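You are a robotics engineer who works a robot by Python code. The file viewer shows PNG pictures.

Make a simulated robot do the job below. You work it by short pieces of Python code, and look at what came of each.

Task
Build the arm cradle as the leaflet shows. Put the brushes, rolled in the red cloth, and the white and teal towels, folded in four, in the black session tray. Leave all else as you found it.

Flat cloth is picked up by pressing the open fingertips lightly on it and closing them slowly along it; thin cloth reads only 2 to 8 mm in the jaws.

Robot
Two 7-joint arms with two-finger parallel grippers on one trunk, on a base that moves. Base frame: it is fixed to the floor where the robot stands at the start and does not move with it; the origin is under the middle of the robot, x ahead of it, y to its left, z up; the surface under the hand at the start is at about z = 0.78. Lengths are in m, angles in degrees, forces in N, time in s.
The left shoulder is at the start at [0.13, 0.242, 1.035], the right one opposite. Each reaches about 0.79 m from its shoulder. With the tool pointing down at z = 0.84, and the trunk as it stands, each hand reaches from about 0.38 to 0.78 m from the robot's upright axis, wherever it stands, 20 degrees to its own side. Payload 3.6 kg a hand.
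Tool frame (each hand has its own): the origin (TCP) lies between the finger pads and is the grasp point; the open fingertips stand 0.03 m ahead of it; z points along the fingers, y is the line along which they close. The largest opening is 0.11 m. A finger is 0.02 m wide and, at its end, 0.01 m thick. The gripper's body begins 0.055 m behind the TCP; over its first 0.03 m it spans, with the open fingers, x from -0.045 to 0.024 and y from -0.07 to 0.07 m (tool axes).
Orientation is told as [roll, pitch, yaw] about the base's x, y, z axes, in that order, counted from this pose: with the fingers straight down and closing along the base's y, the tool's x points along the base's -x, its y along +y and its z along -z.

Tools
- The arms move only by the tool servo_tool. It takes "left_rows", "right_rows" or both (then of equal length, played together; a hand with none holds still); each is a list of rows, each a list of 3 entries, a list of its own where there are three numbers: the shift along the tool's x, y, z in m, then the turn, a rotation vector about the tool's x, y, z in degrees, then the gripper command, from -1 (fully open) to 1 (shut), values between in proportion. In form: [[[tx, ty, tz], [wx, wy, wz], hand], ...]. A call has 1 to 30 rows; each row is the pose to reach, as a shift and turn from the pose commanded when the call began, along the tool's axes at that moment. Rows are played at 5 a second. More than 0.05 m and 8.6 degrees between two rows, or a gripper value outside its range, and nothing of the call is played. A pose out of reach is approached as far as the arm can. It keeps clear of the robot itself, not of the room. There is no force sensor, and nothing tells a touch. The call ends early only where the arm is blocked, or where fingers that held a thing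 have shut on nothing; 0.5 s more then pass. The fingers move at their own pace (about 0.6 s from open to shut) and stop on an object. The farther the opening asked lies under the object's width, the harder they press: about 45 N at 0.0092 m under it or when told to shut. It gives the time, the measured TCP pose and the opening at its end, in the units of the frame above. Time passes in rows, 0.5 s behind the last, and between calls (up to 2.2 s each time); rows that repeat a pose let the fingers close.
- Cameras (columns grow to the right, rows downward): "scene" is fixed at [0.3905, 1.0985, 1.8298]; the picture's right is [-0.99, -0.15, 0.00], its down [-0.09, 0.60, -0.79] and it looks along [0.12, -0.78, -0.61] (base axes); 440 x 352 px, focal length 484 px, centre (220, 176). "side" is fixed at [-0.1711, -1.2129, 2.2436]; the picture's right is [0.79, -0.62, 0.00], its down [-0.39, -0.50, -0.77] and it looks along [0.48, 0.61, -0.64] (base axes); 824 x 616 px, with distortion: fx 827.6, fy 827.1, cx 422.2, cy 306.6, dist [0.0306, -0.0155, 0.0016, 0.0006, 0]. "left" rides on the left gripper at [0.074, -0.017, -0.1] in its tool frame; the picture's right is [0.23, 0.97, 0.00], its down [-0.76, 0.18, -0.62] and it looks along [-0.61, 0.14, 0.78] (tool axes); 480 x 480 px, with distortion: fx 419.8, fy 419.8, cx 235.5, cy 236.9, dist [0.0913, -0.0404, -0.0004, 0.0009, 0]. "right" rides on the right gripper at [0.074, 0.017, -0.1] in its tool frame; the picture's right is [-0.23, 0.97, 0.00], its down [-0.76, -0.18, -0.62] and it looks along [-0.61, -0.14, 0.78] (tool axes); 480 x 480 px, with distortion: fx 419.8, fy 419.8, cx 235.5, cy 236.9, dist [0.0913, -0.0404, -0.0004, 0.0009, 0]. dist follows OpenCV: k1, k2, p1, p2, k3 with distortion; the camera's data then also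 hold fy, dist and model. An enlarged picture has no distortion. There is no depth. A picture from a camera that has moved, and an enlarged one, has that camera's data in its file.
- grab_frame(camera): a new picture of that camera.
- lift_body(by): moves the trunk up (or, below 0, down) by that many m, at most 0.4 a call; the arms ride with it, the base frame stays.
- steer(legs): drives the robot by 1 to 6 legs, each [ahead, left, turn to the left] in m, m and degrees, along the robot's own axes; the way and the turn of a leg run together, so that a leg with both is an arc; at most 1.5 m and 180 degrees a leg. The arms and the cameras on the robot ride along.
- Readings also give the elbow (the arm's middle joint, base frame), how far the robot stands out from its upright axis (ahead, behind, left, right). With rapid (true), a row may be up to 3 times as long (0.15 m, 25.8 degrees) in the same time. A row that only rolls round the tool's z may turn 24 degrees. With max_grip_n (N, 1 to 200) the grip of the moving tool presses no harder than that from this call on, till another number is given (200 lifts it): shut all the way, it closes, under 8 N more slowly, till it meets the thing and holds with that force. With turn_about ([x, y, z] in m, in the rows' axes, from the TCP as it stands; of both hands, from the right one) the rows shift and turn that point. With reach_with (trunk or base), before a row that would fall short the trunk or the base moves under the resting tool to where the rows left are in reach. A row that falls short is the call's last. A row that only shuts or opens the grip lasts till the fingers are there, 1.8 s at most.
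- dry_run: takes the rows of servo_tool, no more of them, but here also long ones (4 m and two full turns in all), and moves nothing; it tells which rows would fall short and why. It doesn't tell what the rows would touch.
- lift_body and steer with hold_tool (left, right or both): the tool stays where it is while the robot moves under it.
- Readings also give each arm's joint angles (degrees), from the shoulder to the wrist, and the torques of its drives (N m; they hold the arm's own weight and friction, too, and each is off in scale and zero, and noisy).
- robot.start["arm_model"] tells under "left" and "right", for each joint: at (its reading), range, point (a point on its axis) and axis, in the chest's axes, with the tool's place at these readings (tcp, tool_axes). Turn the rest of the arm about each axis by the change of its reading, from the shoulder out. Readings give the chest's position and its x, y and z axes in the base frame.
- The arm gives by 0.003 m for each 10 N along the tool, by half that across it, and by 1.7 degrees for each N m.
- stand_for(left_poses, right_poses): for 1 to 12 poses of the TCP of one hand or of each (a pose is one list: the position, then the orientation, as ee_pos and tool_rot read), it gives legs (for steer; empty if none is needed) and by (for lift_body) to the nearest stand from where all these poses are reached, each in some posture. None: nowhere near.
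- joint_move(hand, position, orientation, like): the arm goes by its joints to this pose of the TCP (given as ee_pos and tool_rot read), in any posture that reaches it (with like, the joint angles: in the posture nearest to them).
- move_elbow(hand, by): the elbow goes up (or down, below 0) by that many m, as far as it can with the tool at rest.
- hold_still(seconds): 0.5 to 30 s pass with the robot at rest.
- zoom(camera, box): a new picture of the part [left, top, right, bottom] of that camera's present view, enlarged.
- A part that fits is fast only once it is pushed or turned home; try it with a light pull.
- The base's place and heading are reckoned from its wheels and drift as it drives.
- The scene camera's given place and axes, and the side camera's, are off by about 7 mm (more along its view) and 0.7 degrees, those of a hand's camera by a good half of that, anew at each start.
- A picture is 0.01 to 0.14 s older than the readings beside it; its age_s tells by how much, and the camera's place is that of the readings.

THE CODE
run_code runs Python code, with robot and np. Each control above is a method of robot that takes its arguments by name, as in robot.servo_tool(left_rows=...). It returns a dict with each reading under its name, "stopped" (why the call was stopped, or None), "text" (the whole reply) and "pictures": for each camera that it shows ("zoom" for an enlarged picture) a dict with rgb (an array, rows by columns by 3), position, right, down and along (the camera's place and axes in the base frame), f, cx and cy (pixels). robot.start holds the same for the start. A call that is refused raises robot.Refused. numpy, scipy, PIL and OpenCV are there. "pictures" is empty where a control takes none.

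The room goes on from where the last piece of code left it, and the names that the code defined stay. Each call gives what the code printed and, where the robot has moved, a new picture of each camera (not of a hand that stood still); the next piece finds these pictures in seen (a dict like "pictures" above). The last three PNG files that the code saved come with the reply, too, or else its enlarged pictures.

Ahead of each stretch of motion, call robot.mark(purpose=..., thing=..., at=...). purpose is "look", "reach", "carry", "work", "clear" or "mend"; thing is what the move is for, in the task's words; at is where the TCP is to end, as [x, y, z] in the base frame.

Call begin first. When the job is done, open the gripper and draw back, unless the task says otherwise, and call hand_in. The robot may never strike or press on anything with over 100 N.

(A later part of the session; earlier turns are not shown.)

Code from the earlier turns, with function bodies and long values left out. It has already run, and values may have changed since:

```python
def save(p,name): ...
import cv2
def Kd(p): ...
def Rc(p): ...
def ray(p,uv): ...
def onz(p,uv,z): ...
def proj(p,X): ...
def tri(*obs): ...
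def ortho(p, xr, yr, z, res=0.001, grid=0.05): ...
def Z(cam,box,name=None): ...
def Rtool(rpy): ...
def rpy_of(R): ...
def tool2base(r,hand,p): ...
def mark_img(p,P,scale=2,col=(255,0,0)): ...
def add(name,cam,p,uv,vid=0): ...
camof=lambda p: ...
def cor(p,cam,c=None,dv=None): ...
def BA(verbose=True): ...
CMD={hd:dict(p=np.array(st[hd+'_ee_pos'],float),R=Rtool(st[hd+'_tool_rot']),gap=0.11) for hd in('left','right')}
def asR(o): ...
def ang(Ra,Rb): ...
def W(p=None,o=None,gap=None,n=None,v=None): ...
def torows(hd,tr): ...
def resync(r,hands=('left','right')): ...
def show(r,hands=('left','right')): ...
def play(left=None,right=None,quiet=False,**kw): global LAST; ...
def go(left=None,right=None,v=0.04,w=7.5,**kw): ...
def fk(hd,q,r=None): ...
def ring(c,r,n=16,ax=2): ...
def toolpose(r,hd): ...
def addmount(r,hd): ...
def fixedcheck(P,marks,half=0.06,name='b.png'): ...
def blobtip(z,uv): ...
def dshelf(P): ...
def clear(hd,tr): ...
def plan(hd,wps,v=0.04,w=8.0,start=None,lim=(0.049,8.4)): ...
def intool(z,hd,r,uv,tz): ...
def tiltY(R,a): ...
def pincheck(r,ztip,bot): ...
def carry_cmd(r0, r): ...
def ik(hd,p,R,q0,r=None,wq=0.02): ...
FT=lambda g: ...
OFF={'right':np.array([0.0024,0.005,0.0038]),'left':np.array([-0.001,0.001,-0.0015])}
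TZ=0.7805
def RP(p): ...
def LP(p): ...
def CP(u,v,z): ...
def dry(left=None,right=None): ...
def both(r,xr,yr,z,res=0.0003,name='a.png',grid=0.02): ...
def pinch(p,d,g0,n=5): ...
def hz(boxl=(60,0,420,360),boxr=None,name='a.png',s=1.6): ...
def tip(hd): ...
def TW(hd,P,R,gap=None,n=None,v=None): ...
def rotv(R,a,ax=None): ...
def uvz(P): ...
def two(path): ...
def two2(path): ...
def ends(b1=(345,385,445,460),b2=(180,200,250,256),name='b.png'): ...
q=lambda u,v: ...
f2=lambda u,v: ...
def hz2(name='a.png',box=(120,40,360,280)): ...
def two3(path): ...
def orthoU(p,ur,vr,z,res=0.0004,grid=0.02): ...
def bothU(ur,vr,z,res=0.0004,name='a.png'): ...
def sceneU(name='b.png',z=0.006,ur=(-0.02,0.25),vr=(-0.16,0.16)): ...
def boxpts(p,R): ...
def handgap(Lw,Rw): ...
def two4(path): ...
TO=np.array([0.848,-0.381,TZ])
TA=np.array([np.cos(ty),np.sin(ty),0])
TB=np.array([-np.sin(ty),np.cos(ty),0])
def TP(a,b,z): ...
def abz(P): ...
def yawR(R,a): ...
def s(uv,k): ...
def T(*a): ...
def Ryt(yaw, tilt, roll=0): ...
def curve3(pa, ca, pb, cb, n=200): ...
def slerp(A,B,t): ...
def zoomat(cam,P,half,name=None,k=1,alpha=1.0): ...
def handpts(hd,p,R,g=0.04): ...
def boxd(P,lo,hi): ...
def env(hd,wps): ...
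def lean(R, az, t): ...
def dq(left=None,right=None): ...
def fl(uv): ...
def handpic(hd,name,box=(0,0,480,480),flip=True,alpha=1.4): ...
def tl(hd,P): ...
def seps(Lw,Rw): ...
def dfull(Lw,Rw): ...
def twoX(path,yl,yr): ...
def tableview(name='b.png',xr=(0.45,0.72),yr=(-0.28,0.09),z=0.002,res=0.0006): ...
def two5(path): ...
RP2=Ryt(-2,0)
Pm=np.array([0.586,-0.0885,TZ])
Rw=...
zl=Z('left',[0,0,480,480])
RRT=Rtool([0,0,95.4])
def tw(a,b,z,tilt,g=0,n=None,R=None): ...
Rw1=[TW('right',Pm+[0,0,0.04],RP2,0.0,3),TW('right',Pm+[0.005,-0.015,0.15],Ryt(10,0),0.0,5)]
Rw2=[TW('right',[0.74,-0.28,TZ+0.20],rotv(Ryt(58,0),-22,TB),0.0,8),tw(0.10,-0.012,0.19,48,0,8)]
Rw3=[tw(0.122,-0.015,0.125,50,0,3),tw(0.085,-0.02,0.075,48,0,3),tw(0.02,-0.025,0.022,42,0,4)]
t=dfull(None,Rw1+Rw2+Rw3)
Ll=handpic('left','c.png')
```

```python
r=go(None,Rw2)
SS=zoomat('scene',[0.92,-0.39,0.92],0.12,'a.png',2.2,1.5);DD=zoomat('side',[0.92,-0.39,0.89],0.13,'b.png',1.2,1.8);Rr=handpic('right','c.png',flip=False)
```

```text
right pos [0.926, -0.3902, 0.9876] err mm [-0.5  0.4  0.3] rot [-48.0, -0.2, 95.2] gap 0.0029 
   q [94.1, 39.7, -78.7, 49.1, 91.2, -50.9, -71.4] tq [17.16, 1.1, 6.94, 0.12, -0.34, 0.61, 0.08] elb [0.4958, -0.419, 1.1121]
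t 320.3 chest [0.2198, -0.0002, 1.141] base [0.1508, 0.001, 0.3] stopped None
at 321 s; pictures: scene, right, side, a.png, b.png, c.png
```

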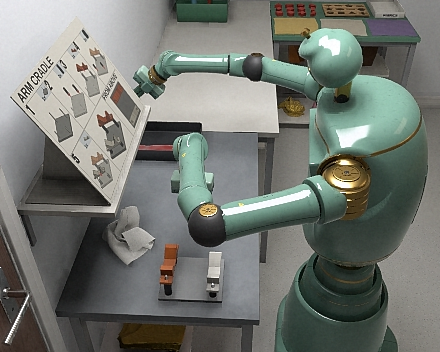

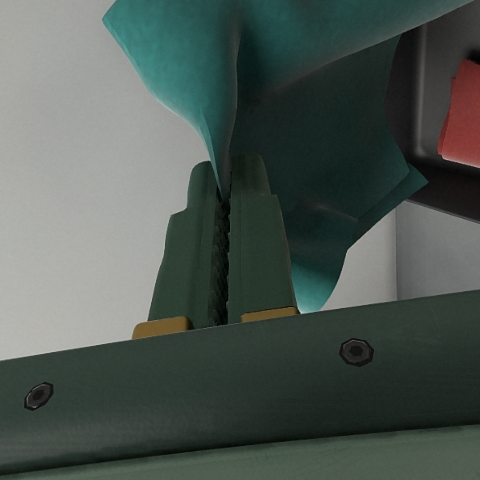

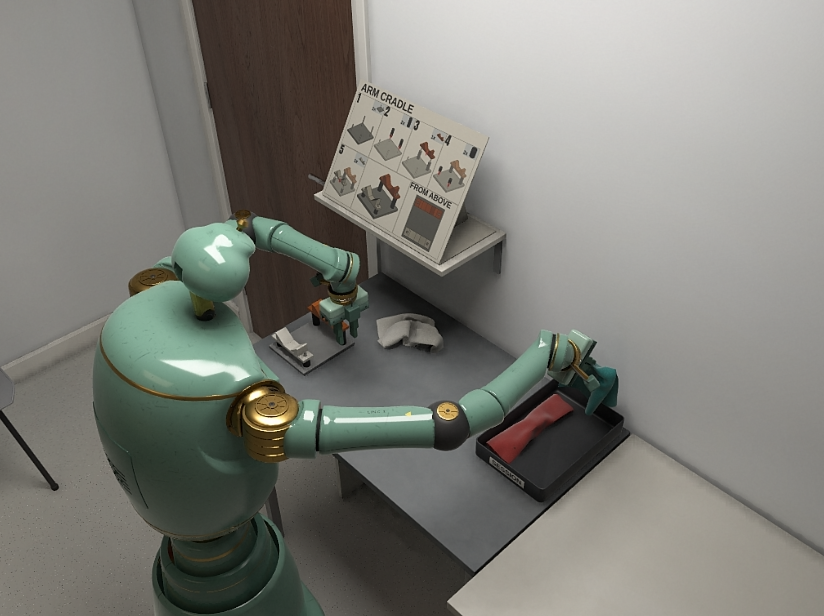

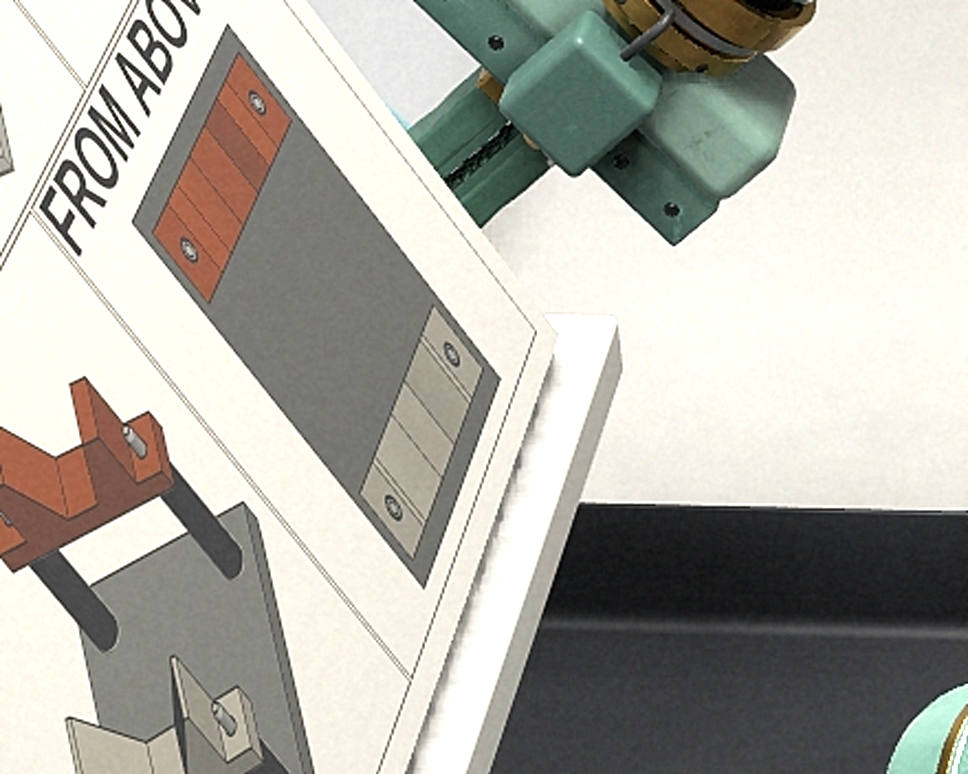

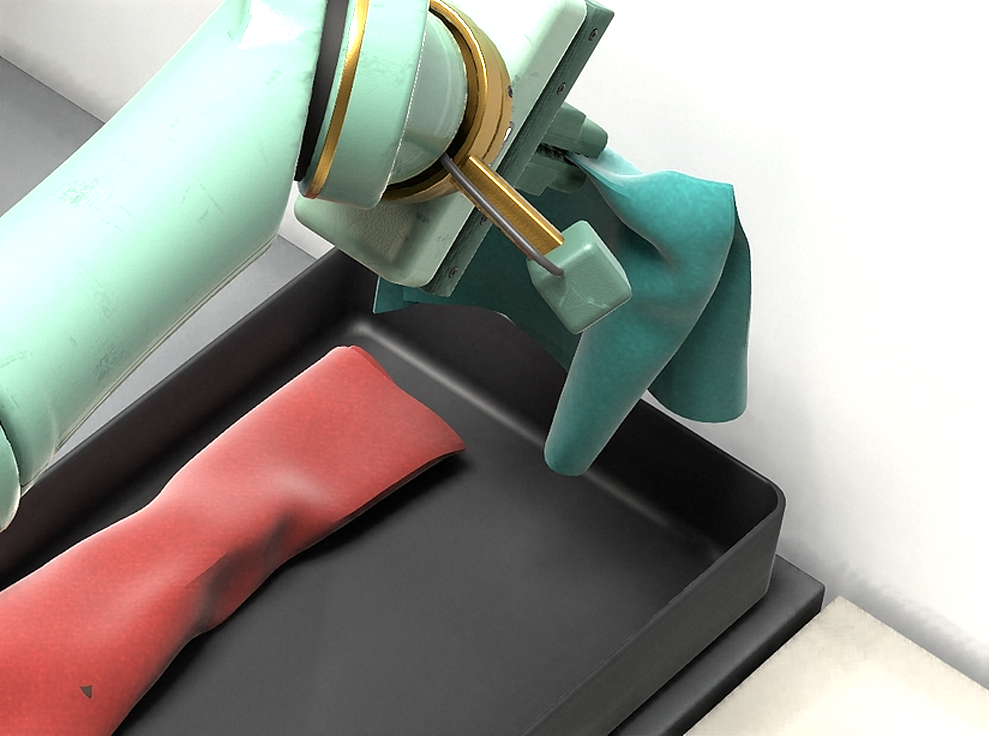

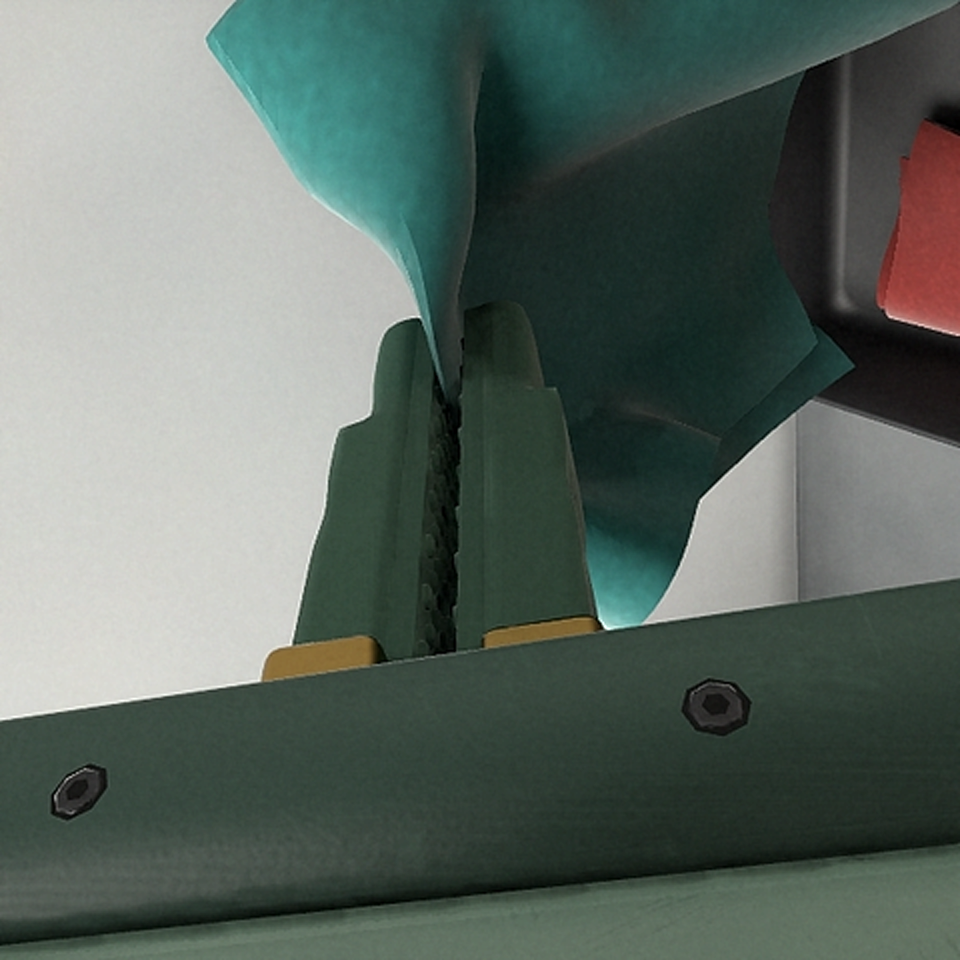

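```python
def onb(p,uv,b):
    o_=np.array(p['position']);d_=onz(p,uv,TZ)-o_;k=(b-(o_-TO)@TB)/(d_@TB);return abz(o_+k*d_)
for uv in[(567,476),(710,422),(733,185)]: print([onb(DD,s(uv,1.2),b) for b in(-0.05,-0.065,-0.08)])
Pq,e=tri((DD,s((373,313),1.2)),(Rr,s((853,367),2)));print(abz(Pq),e)
Pq,e=tri((DD,s((733,185),1.2)),(Rr,s((206,40),2)));print(abz(Pq),e)
print(abz(tip('right')))
```

```text
[array([ 0.0703, -0.05  ,  0.0826]), array([ 0.0446, -0.065 ,  0.1131]), array([ 0.019 , -0.08  ,  0.1436])]
[array([ 0.1642, -0.05  ,  0.0415]), array([ 0.1365, -0.065 ,  0.0729]), array([ 0.1087, -0.08  ,  0.1043])]
[array([ 0.148 , -0.05  ,  0.1726]), array([ 0.1206, -0.065 ,  0.2011]), array([ 0.0932, -0.08  ,  0.2297])]
[0.0897 0.0528 0.0789] [0.0015, 0.0015]
[ 0.1123 -0.0694  0.2099] [0.0001, 0.0001]
[ 0.1   -0.012  0.19 ]
at 321 s; pictures: none, as the robot has not moved
```

```python
Rw3=[tw(0.085,-0.022,0.135,48,0,3),tw(0.07,-0.024,0.116,48,0,2),tw(0.005,-0.025,0.102,46,0,4)]
Rw4=[tw(-0.05,-0.025,0.07,36,0,4),tw(-0.10,-0.025,0.022,20,0,4)]
t=dfull(None,Rw3+Rw4);print(t);o=env('right',Rw3+Rw4)
robot.mark(purpose='carry',thing='teal towel',at=Rw4[-1]['p'].round(3).tolist())
r=go(None,Rw3)
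SS=zoomat('scene',[0.85,-0.39,0.84],0.11,'a.png',2.2,1.5);DD=zoomat('side',[0.87,-0.39,0.83],0.13,'b.png',1.2,1.8);Rr=handpic('right','c.png',flip=False)
```

```text
every row is in reach
right min cradle 0.533 table 0.019 tray 0.024 shelf 0.276
right pos [0.833, -0.4126, 0.9001] err mm [-0.8 -0.2  0.1] rot [-46.1, -0.1, 95.6] gap 0.0029 
   q [83.6, 58.4, -82.9, 77.7, 77.0, -42.1, -55.9] tq [13.88, 3.27, 8.84, -0.57, -0.4, 0.44, 0.01] elb [0.419, -0.493, 1.084]
t 324.6 chest [0.22, -0.0003, 1.1405] base [0.1508, 0.001, 0.3] stopped None
at 325 s; pictures: scene, right, side, a.png, b.png, c.png
```

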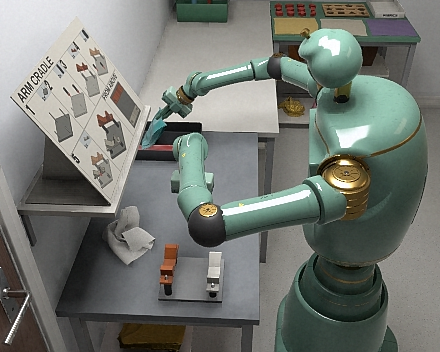

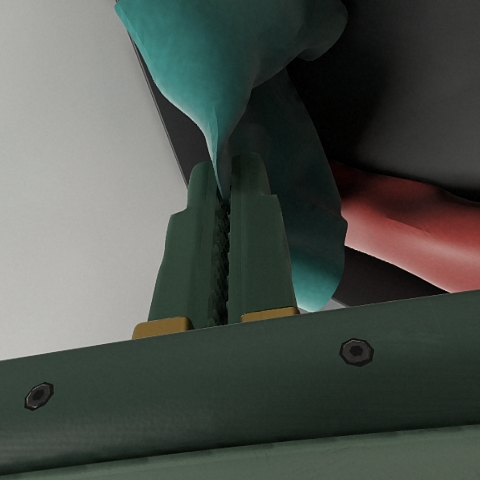

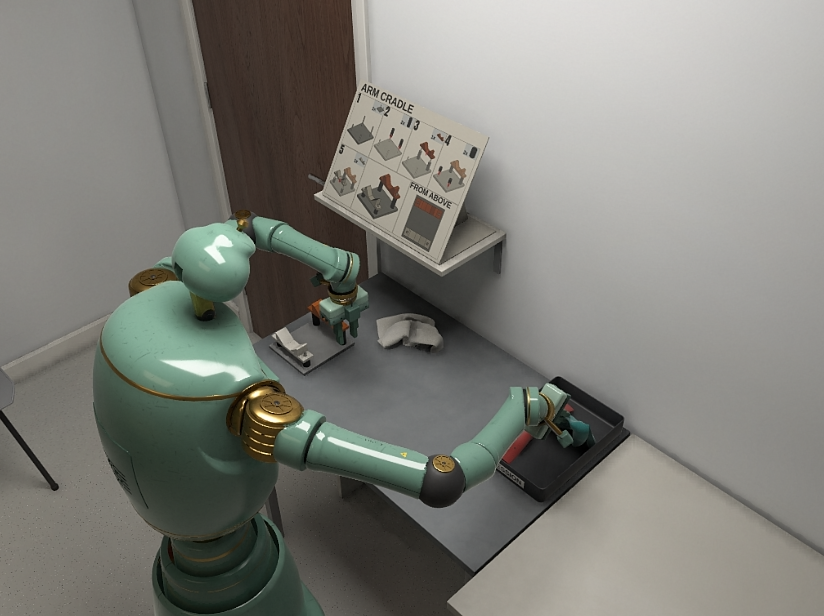

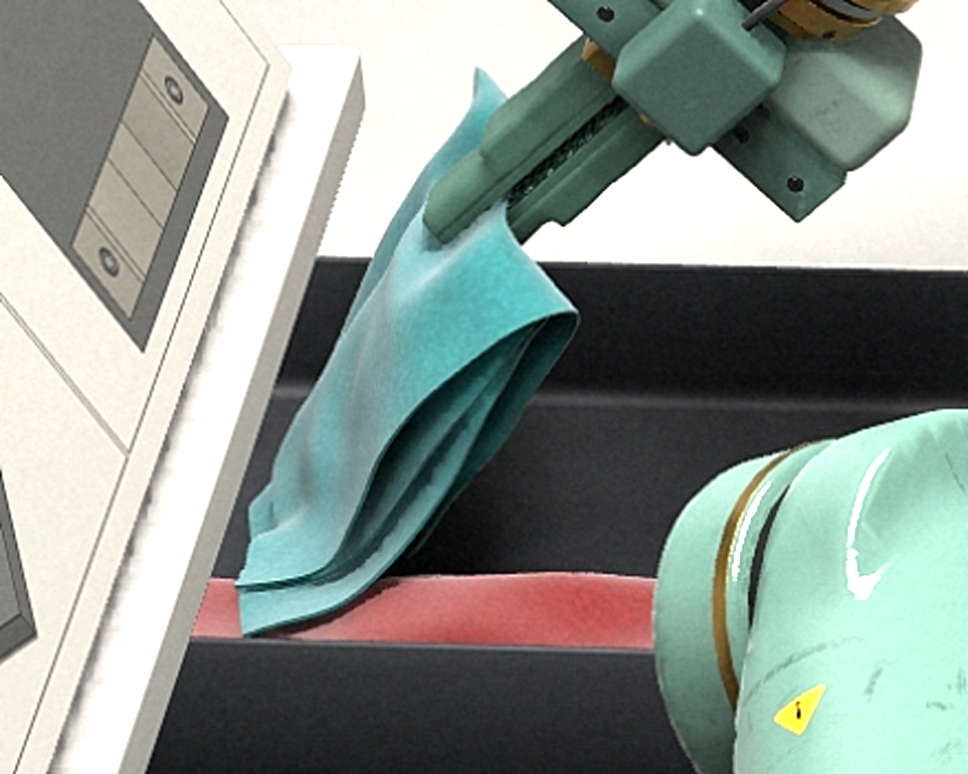

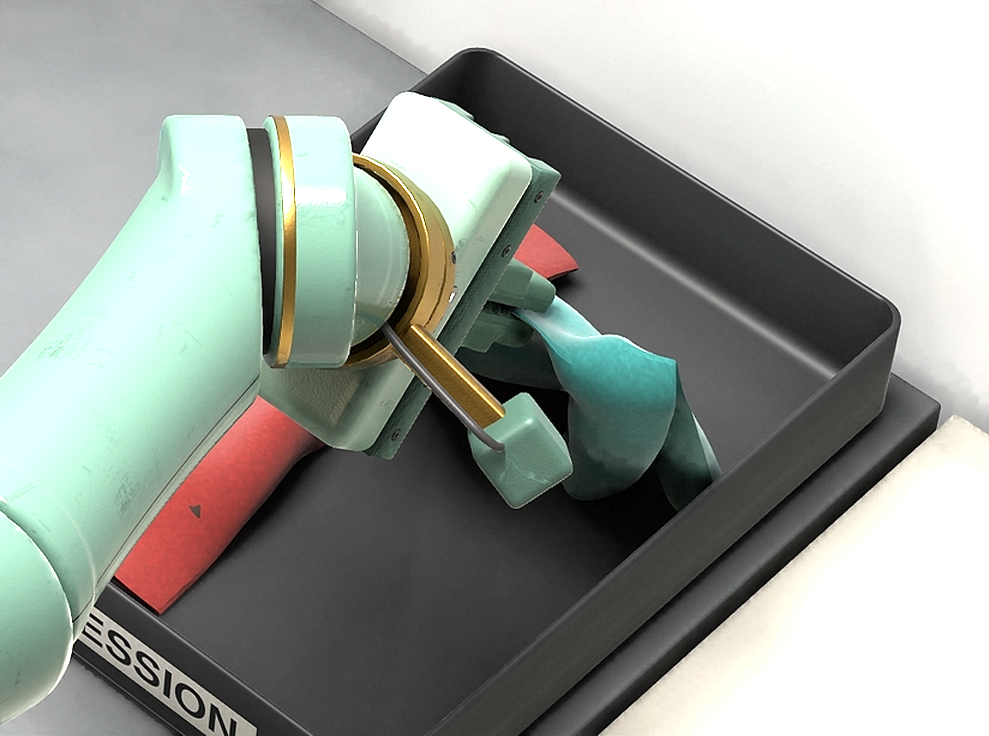

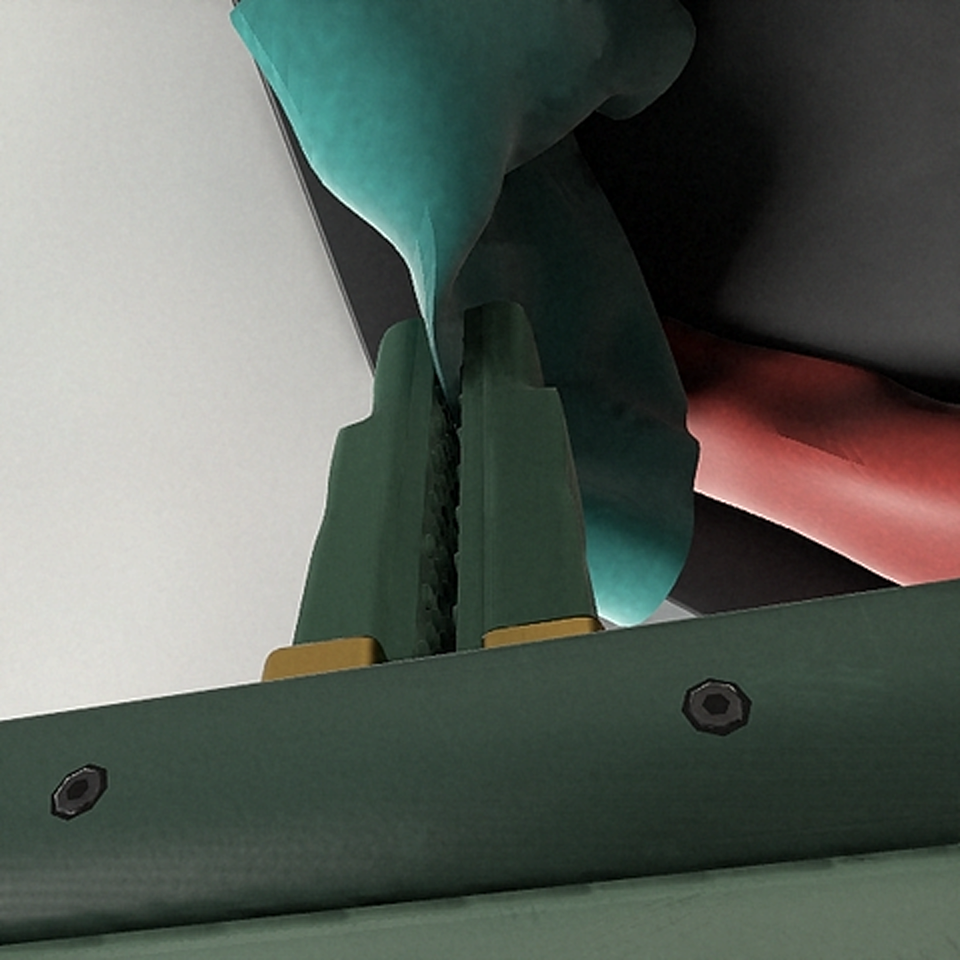

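```python
DD=zoomat('side',TP(0.02,-0.06,0.05),0.06,'b.png',1.2,2.6);Rr=handpic('right','c.png',(200,0,400,200),flip=False,alpha=2.6);SS=zoomat('scene',TP(0.02,-0.03,0.04),0.06,'a.png',2.2,2.4)
```

```text
at 325 s; pictures: b.png, c.png, a.png
```

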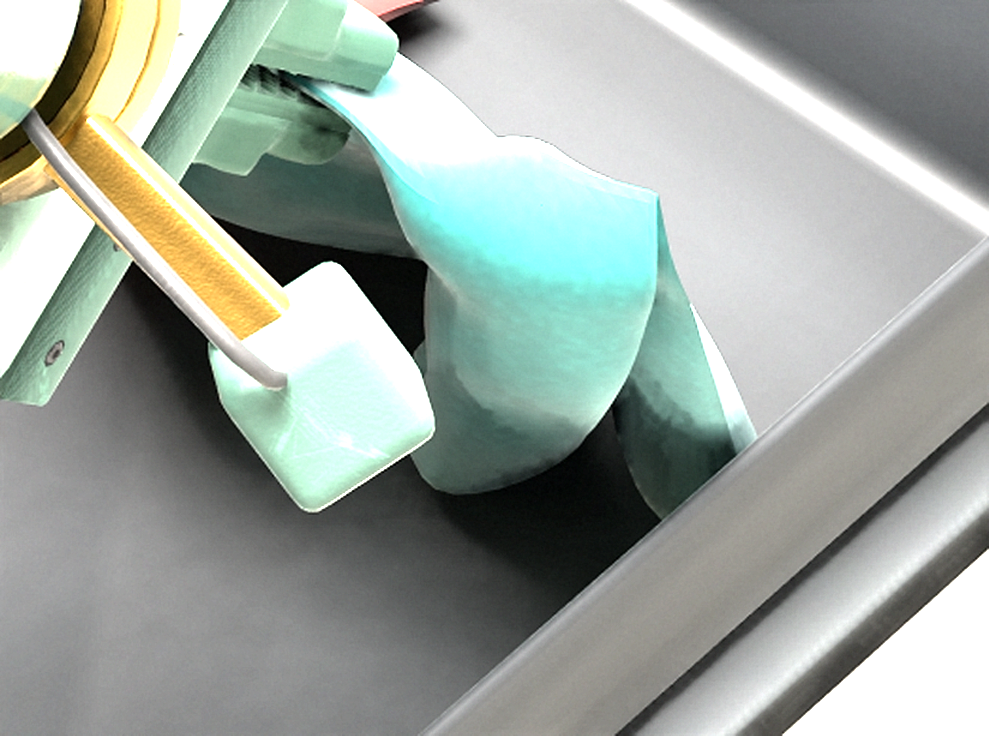

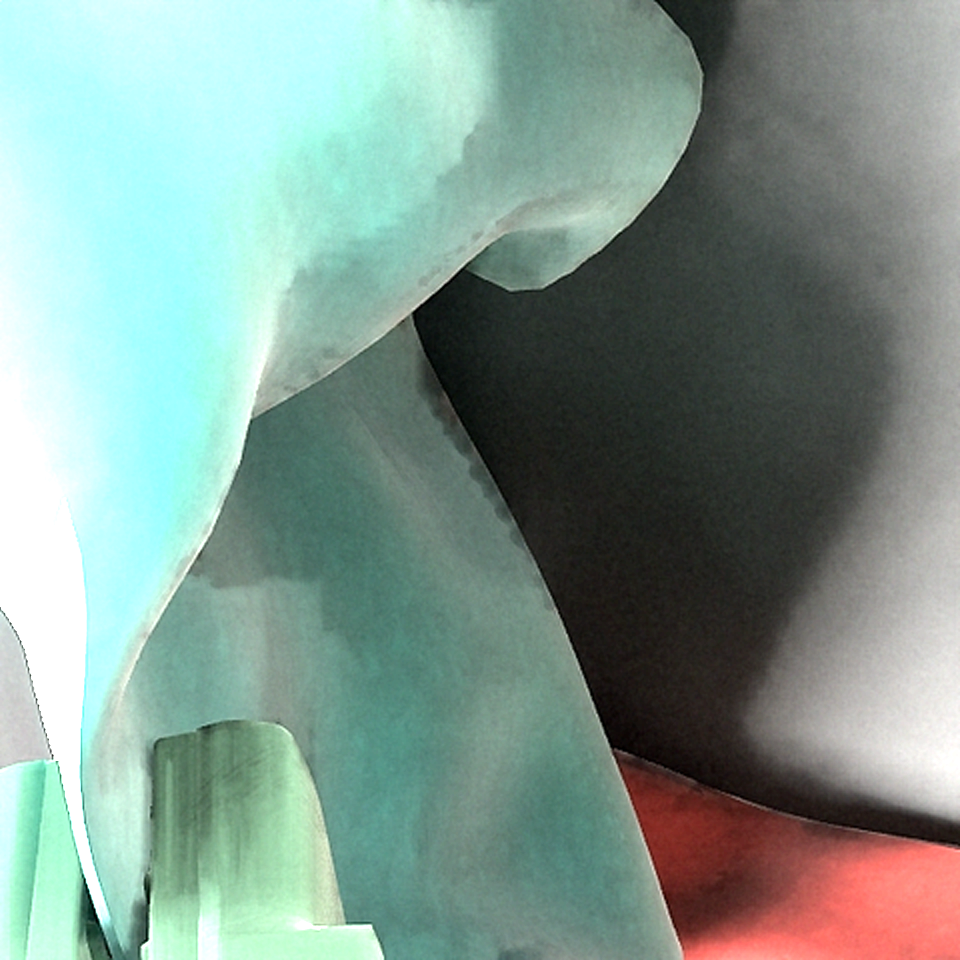

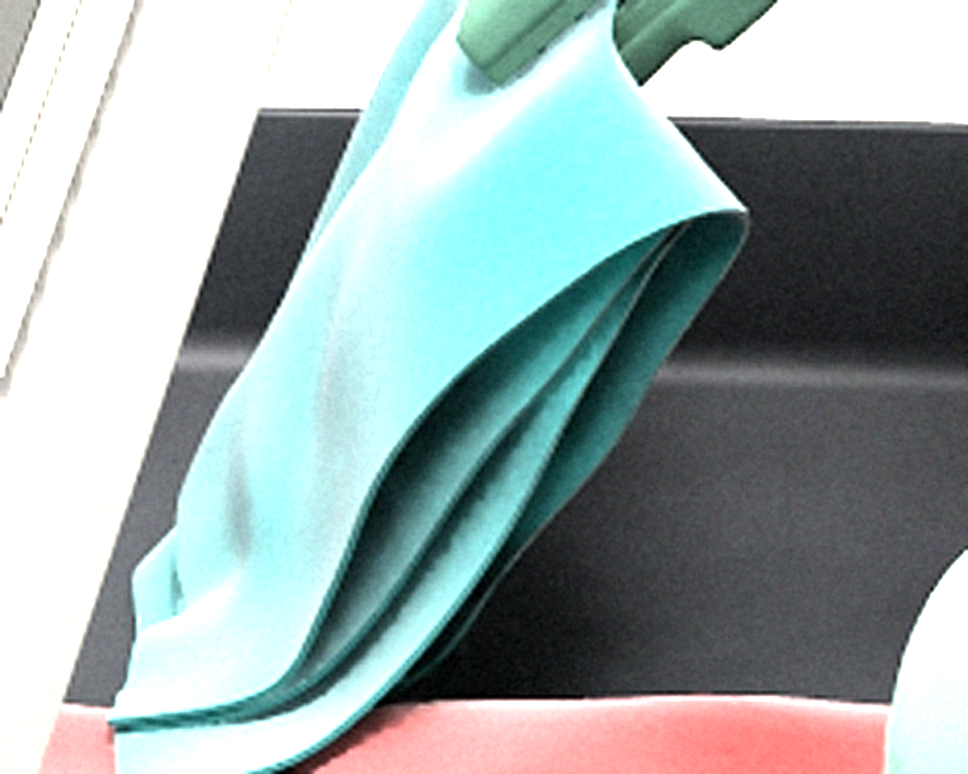

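```python
Rw=[tw(-0.008,0.018,0.100,46,0,4)]
t=dfull(None,Rw);print(t);o=env('right',Rw)
r=go(None,Rw)
DD=zoomat('side',TP(0.01,-0.02,0.04),0.09,'b.png',1.2,2.2);Rr=handpic('right','c.png',flip=False,alpha=2.0);SS=zoomat('scene',TP(0.0,-0.0,0.05),0.08,'a.png',2.2,1.8)
```

```text
every row is in reach
right min cradle 0.490 table 0.093 tray 0.064 shelf 0.263
right pos [0.8162, -0.3706, 0.898] err mm [-0.7  0.3 -0. ] rot [-46.2, -0.1, 95.6] gap 0.0029 
   q [82.2, 58.9, -82.5, 87.2, 66.9, -46.4, -41.1] tq [12.91, 3.28, 9.06, -0.39, -0.47, 0.37, 0.0] elb [0.4158, -0.494, 1.0809]
t 325.8 chest [0.2199, -0.0003, 1.1405] base [0.1508, 0.001, 0.3] stopped None
at 326 s; pictures: scene, right, side, b.png, c.png, a.png
```

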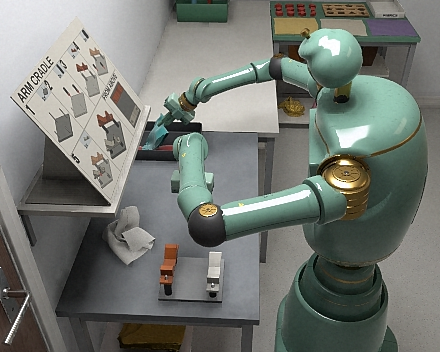

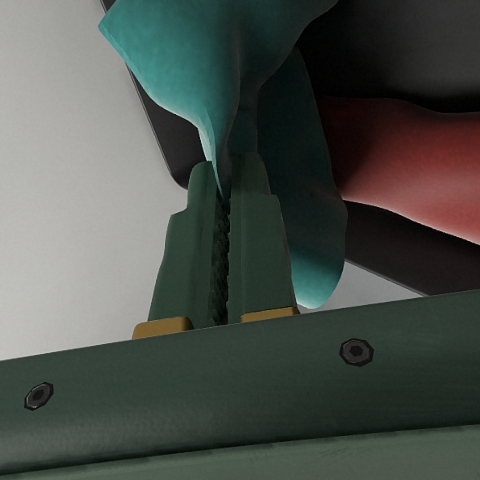

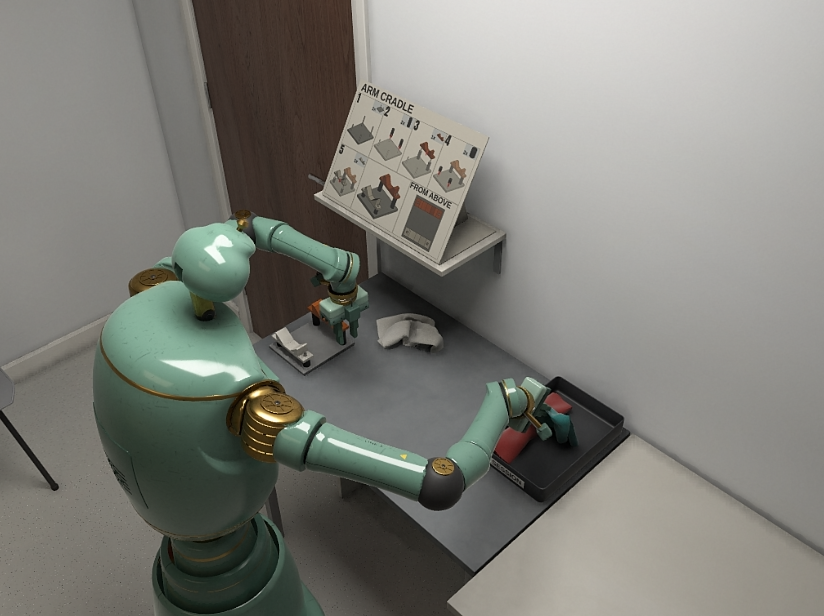

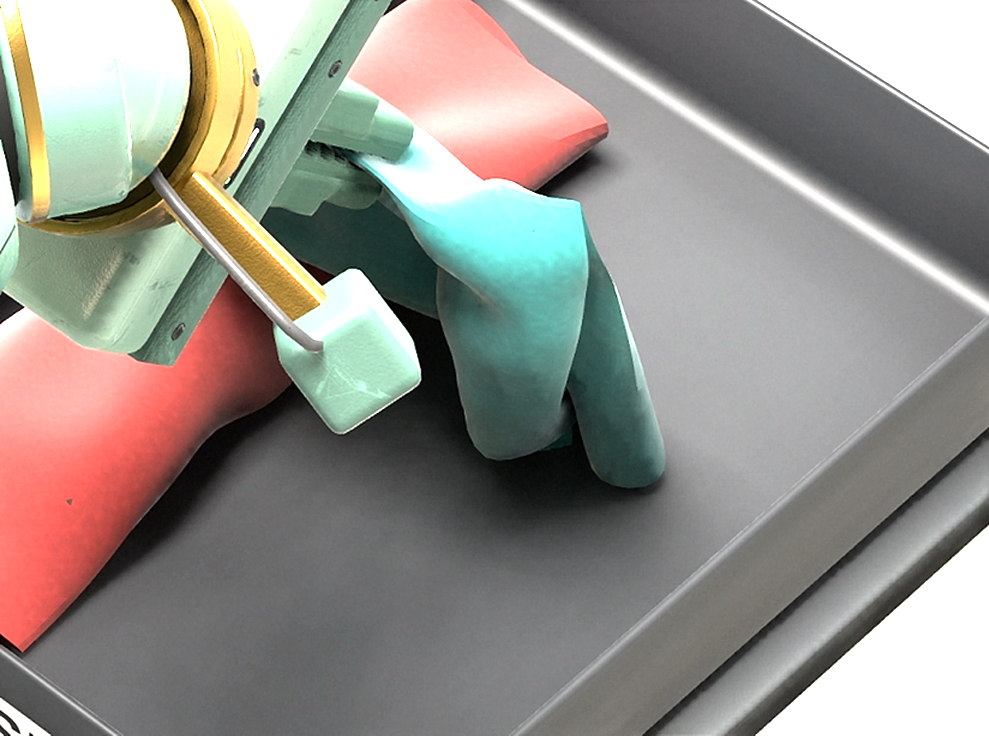

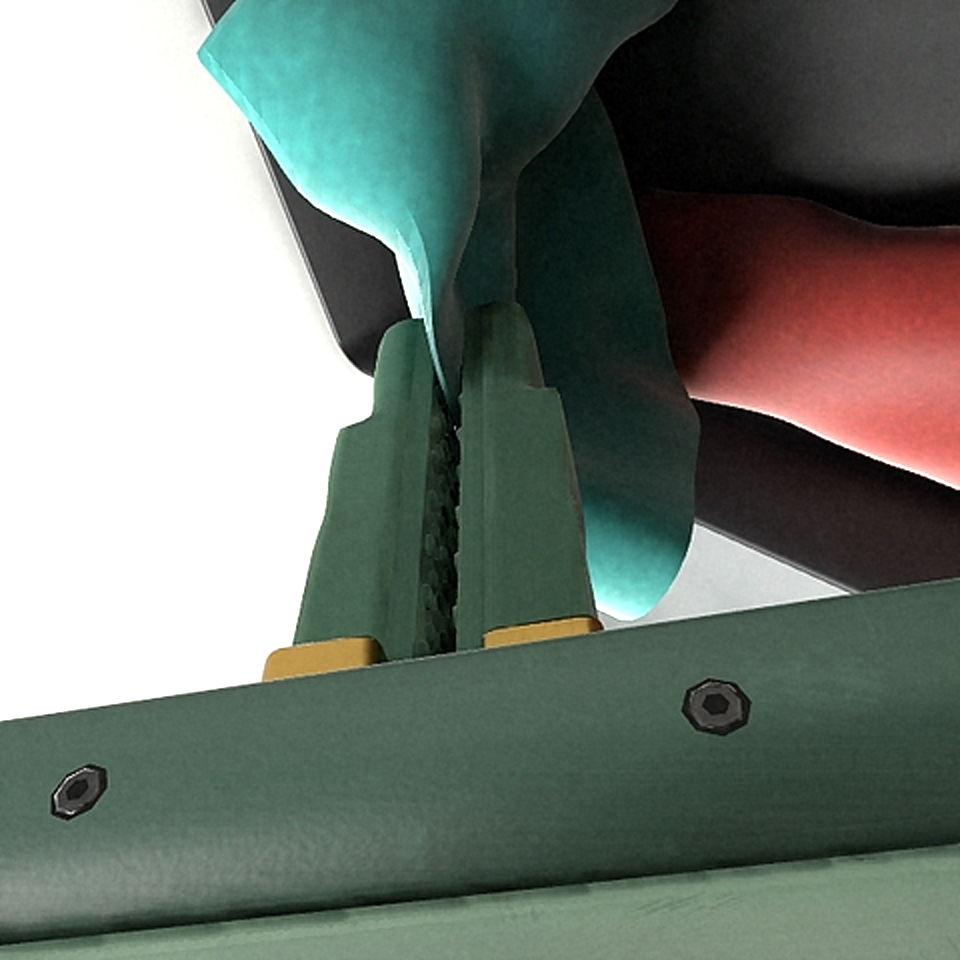

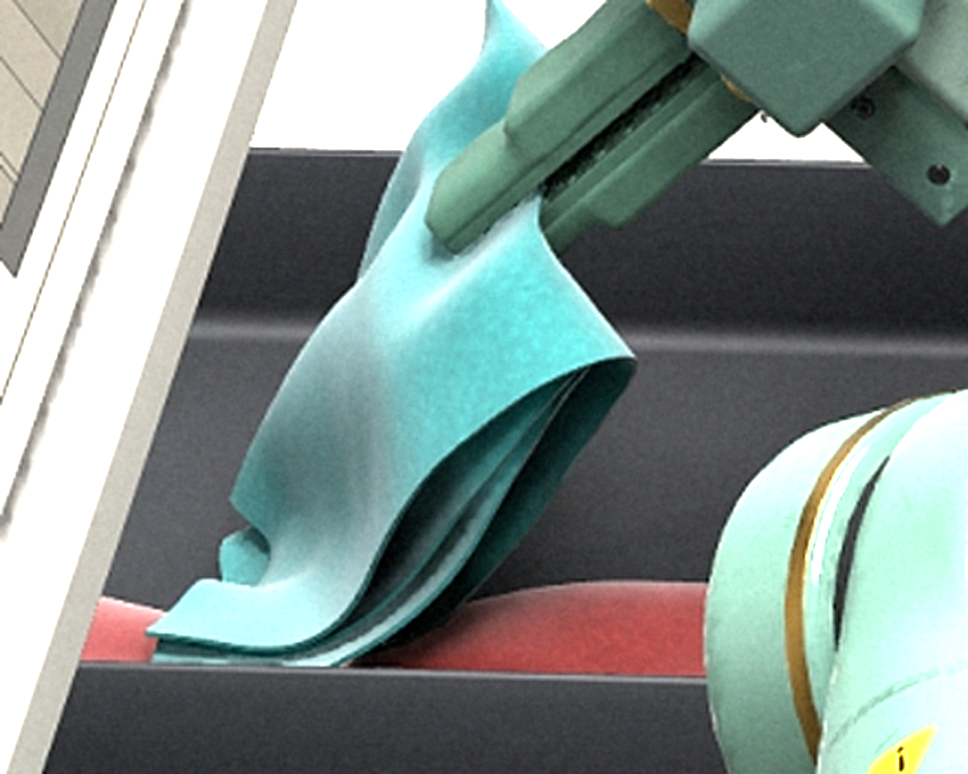

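```python
Rw=[tw(-0.05,0.008,0.08,42,0,3),tw(-0.075,-0.004,0.058,34,0,3)]
t=dfull(None,Rw);print(t);o=env('right',Rw)
r=go(None,Rw)
DD=zoomat('side',TP(-0.03,-0.02,0.03),0.10,'b.png',1.2,2.2);Rr=handpic('right','c.png',flip=False,alpha=1.6);SS=zoomat('scene',TP(-0.04,-0.0,0.04),0.08,'a.png',2.2,1.8)
```

```text
every row is in reach
right min cradle 0.494 table 0.052 tray 0.047 shelf 0.269
right pos [0.7561, -0.3984, 0.8611] err mm [-0.9  0.2  1. ] rot [-34.1, 0.2, 95.4] gap 0.0029 
   q [81.3, 65.0, -84.9, 92.2, 78.3, -54.6, -44.8] tq [11.06, 3.98, 8.73, 0.11, -0.52, 0.26, 0.1] elb [0.3881, -0.5122, 1.086]
t 327.6 chest [0.2199, -0.0003, 1.1405] base [0.1508, 0.001, 0.3] stopped None
at 328 s; pictures: scene, right, side, b.png, c.png, a.png
```

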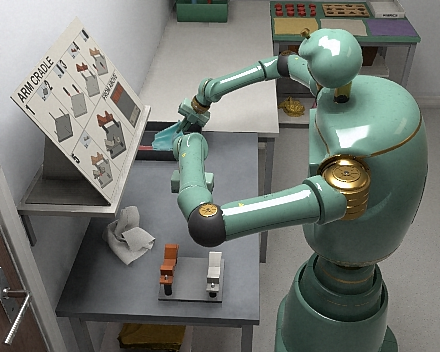

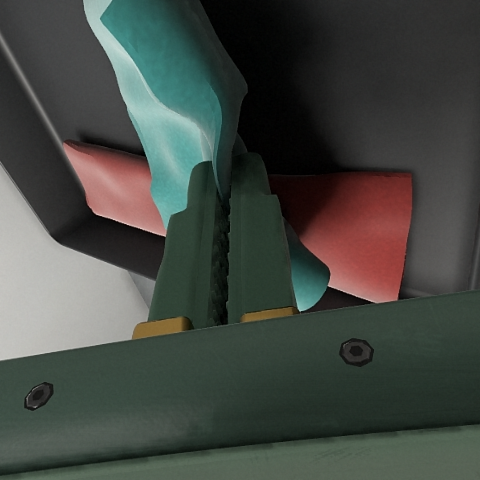

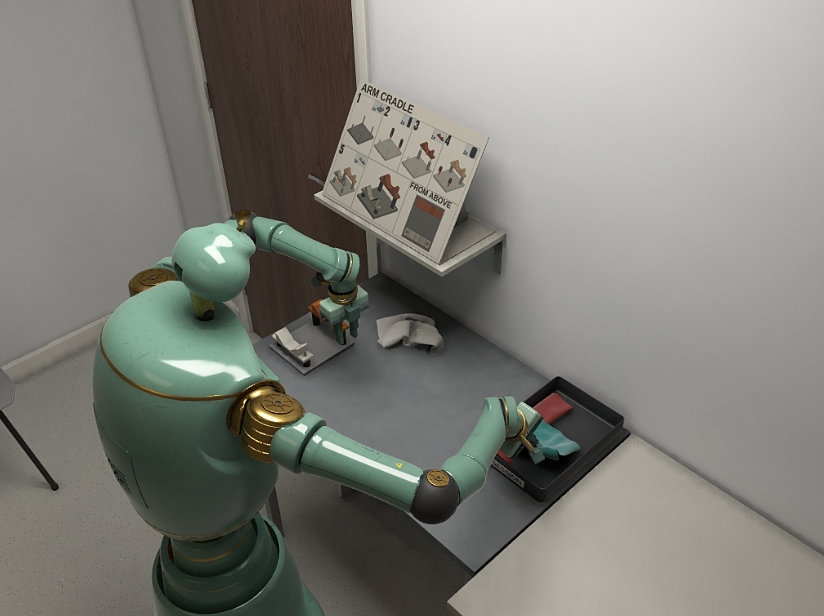

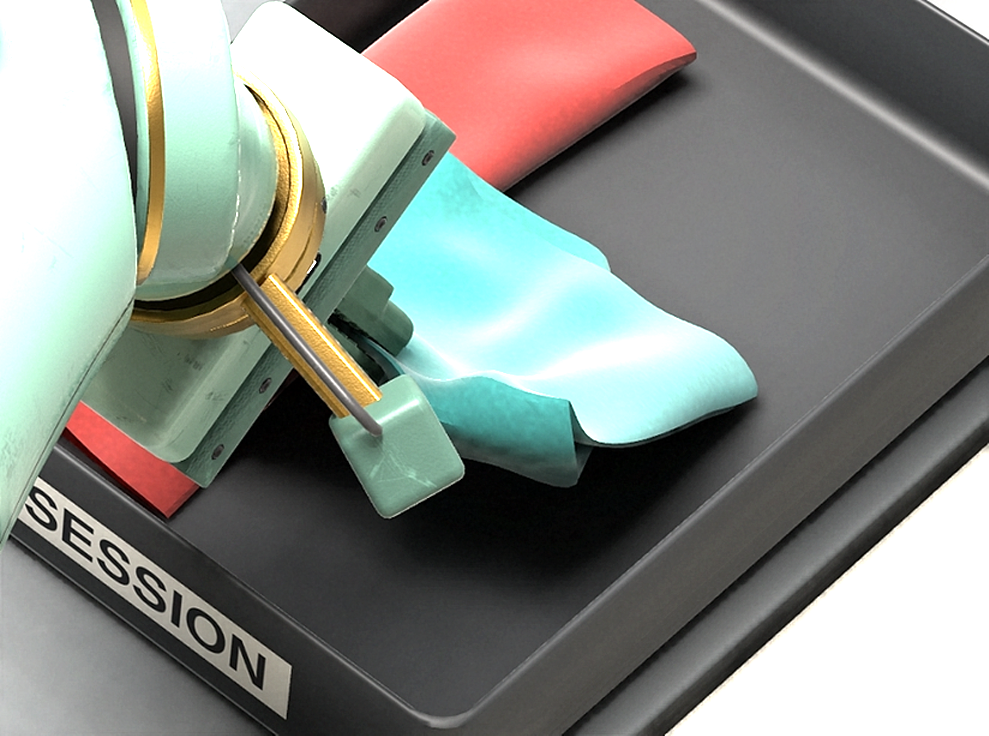

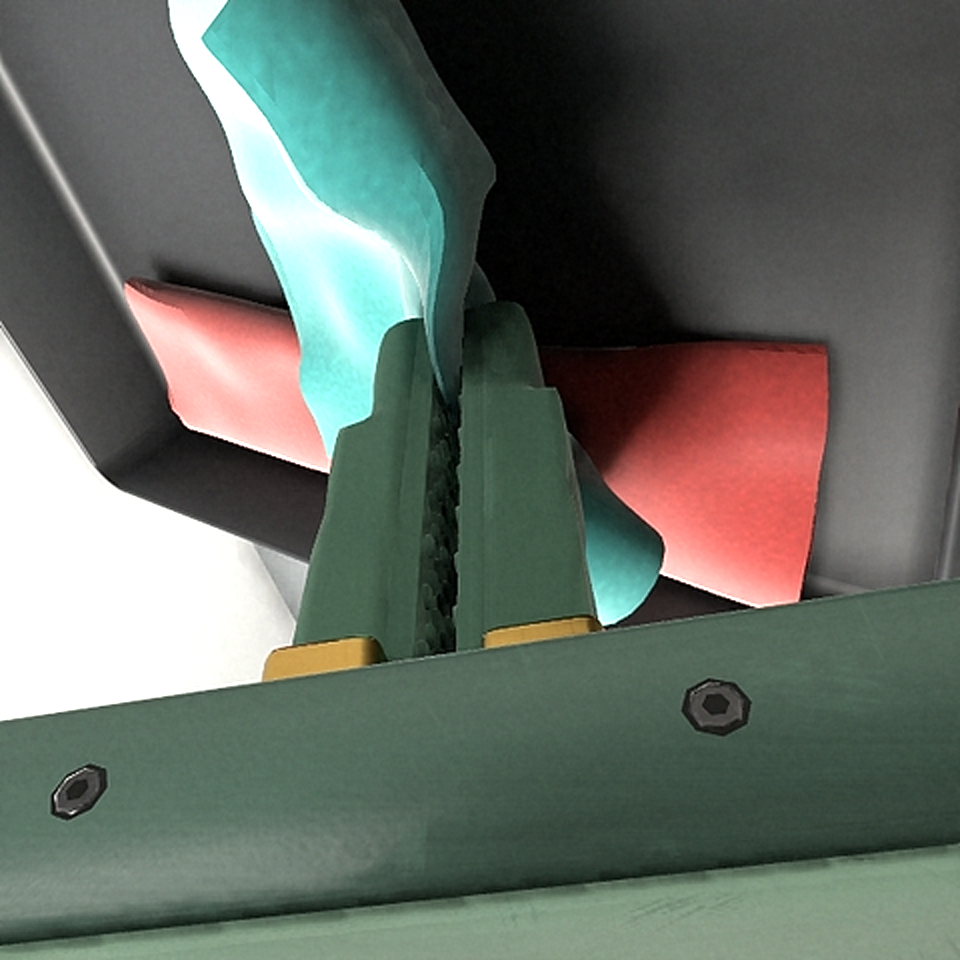

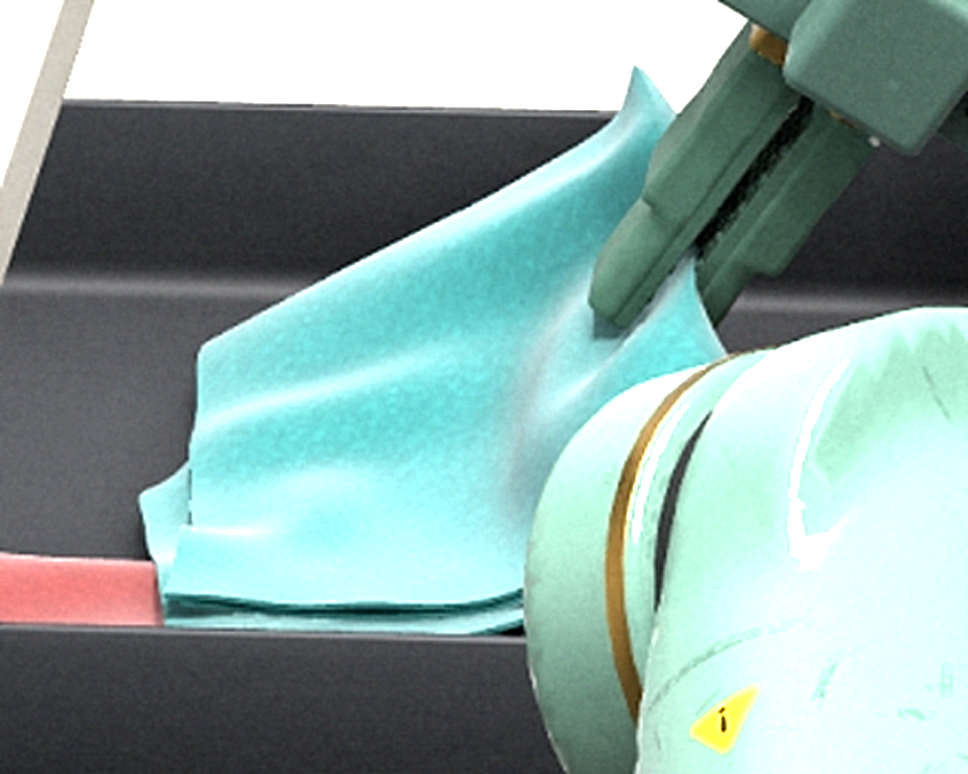

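```python
RFT=Rtool([0,0,5.4])
def tx(a,b,z,tilt,g=0,n=None,back=0): return TW('right',TP(a,b,z),rotv(rotv(RFT,-back,TB),-tilt,TA),g,n)
Rend=rotv(RFT,-32,TA);Rnow=CMD['right']['R'].copy()
Rw=[tw(-0.05,-0.01,0.15,34,0,4),TW('right',TP(-0.075,-0.09,0.185),slerp(Rnow,Rend,0.55),0,7),tx(-0.09,-0.155,0.17,32,0,5),tx(-0.09,-0.155,0.13,32,0,2)]
Rw2=[tx(-0.062,-0.085,0.122,32,0,5),tx(-0.068,-0.045,0.085,34,0,3)]
Rw3=[tx(-0.072,-0.005,0.052,35,0,3),tx(-0.072,0.022,0.034,35,0,3)]
t=dfull(None,Rw+Rw2+Rw3);print(t);o=env('right',Rw+Rw2+Rw3)
if 'every row' in t:
    robot.mark(purpose='mend',thing='teal towel',at=Rw3[-1]['p'].round(3).tolist())
    r=go(None,Rw)
    DD=zoomat('side',TP(-0.07,-0.11,0.06),0.12,'b.png',1.2,1.8);Rr=handpic('right','c.png',flip=False,alpha=1.4);SS=zoomat('scene',TP(-0.06,-0.08,0.06),0.11,'a.png',2.2,1.5)
```

```text
every row is in reach
right min cradle 0.367 table 0.028 tray 0.028 shelf 0.165
right pos [0.7703, -0.5328, 0.9334] err mm [-1.2  0.2  0.8] rot [-32.2, 0.0, 5.5] gap 0.0029 
   q [97.3, 47.1, -91.7, 56.6, 91.9, -106.4, 39.9] tq [15.22, 1.75, 7.05, -1.15, -0.63, -0.26, 0.12] elb [0.4719, -0.4498, 1.12]
t 331.7 chest [0.2199, -0.0005, 1.1401] base [0.1508, 0.001, 0.3] stopped None
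at 333 s; pictures: scene, right, side, b.png, c.png, a.png
```

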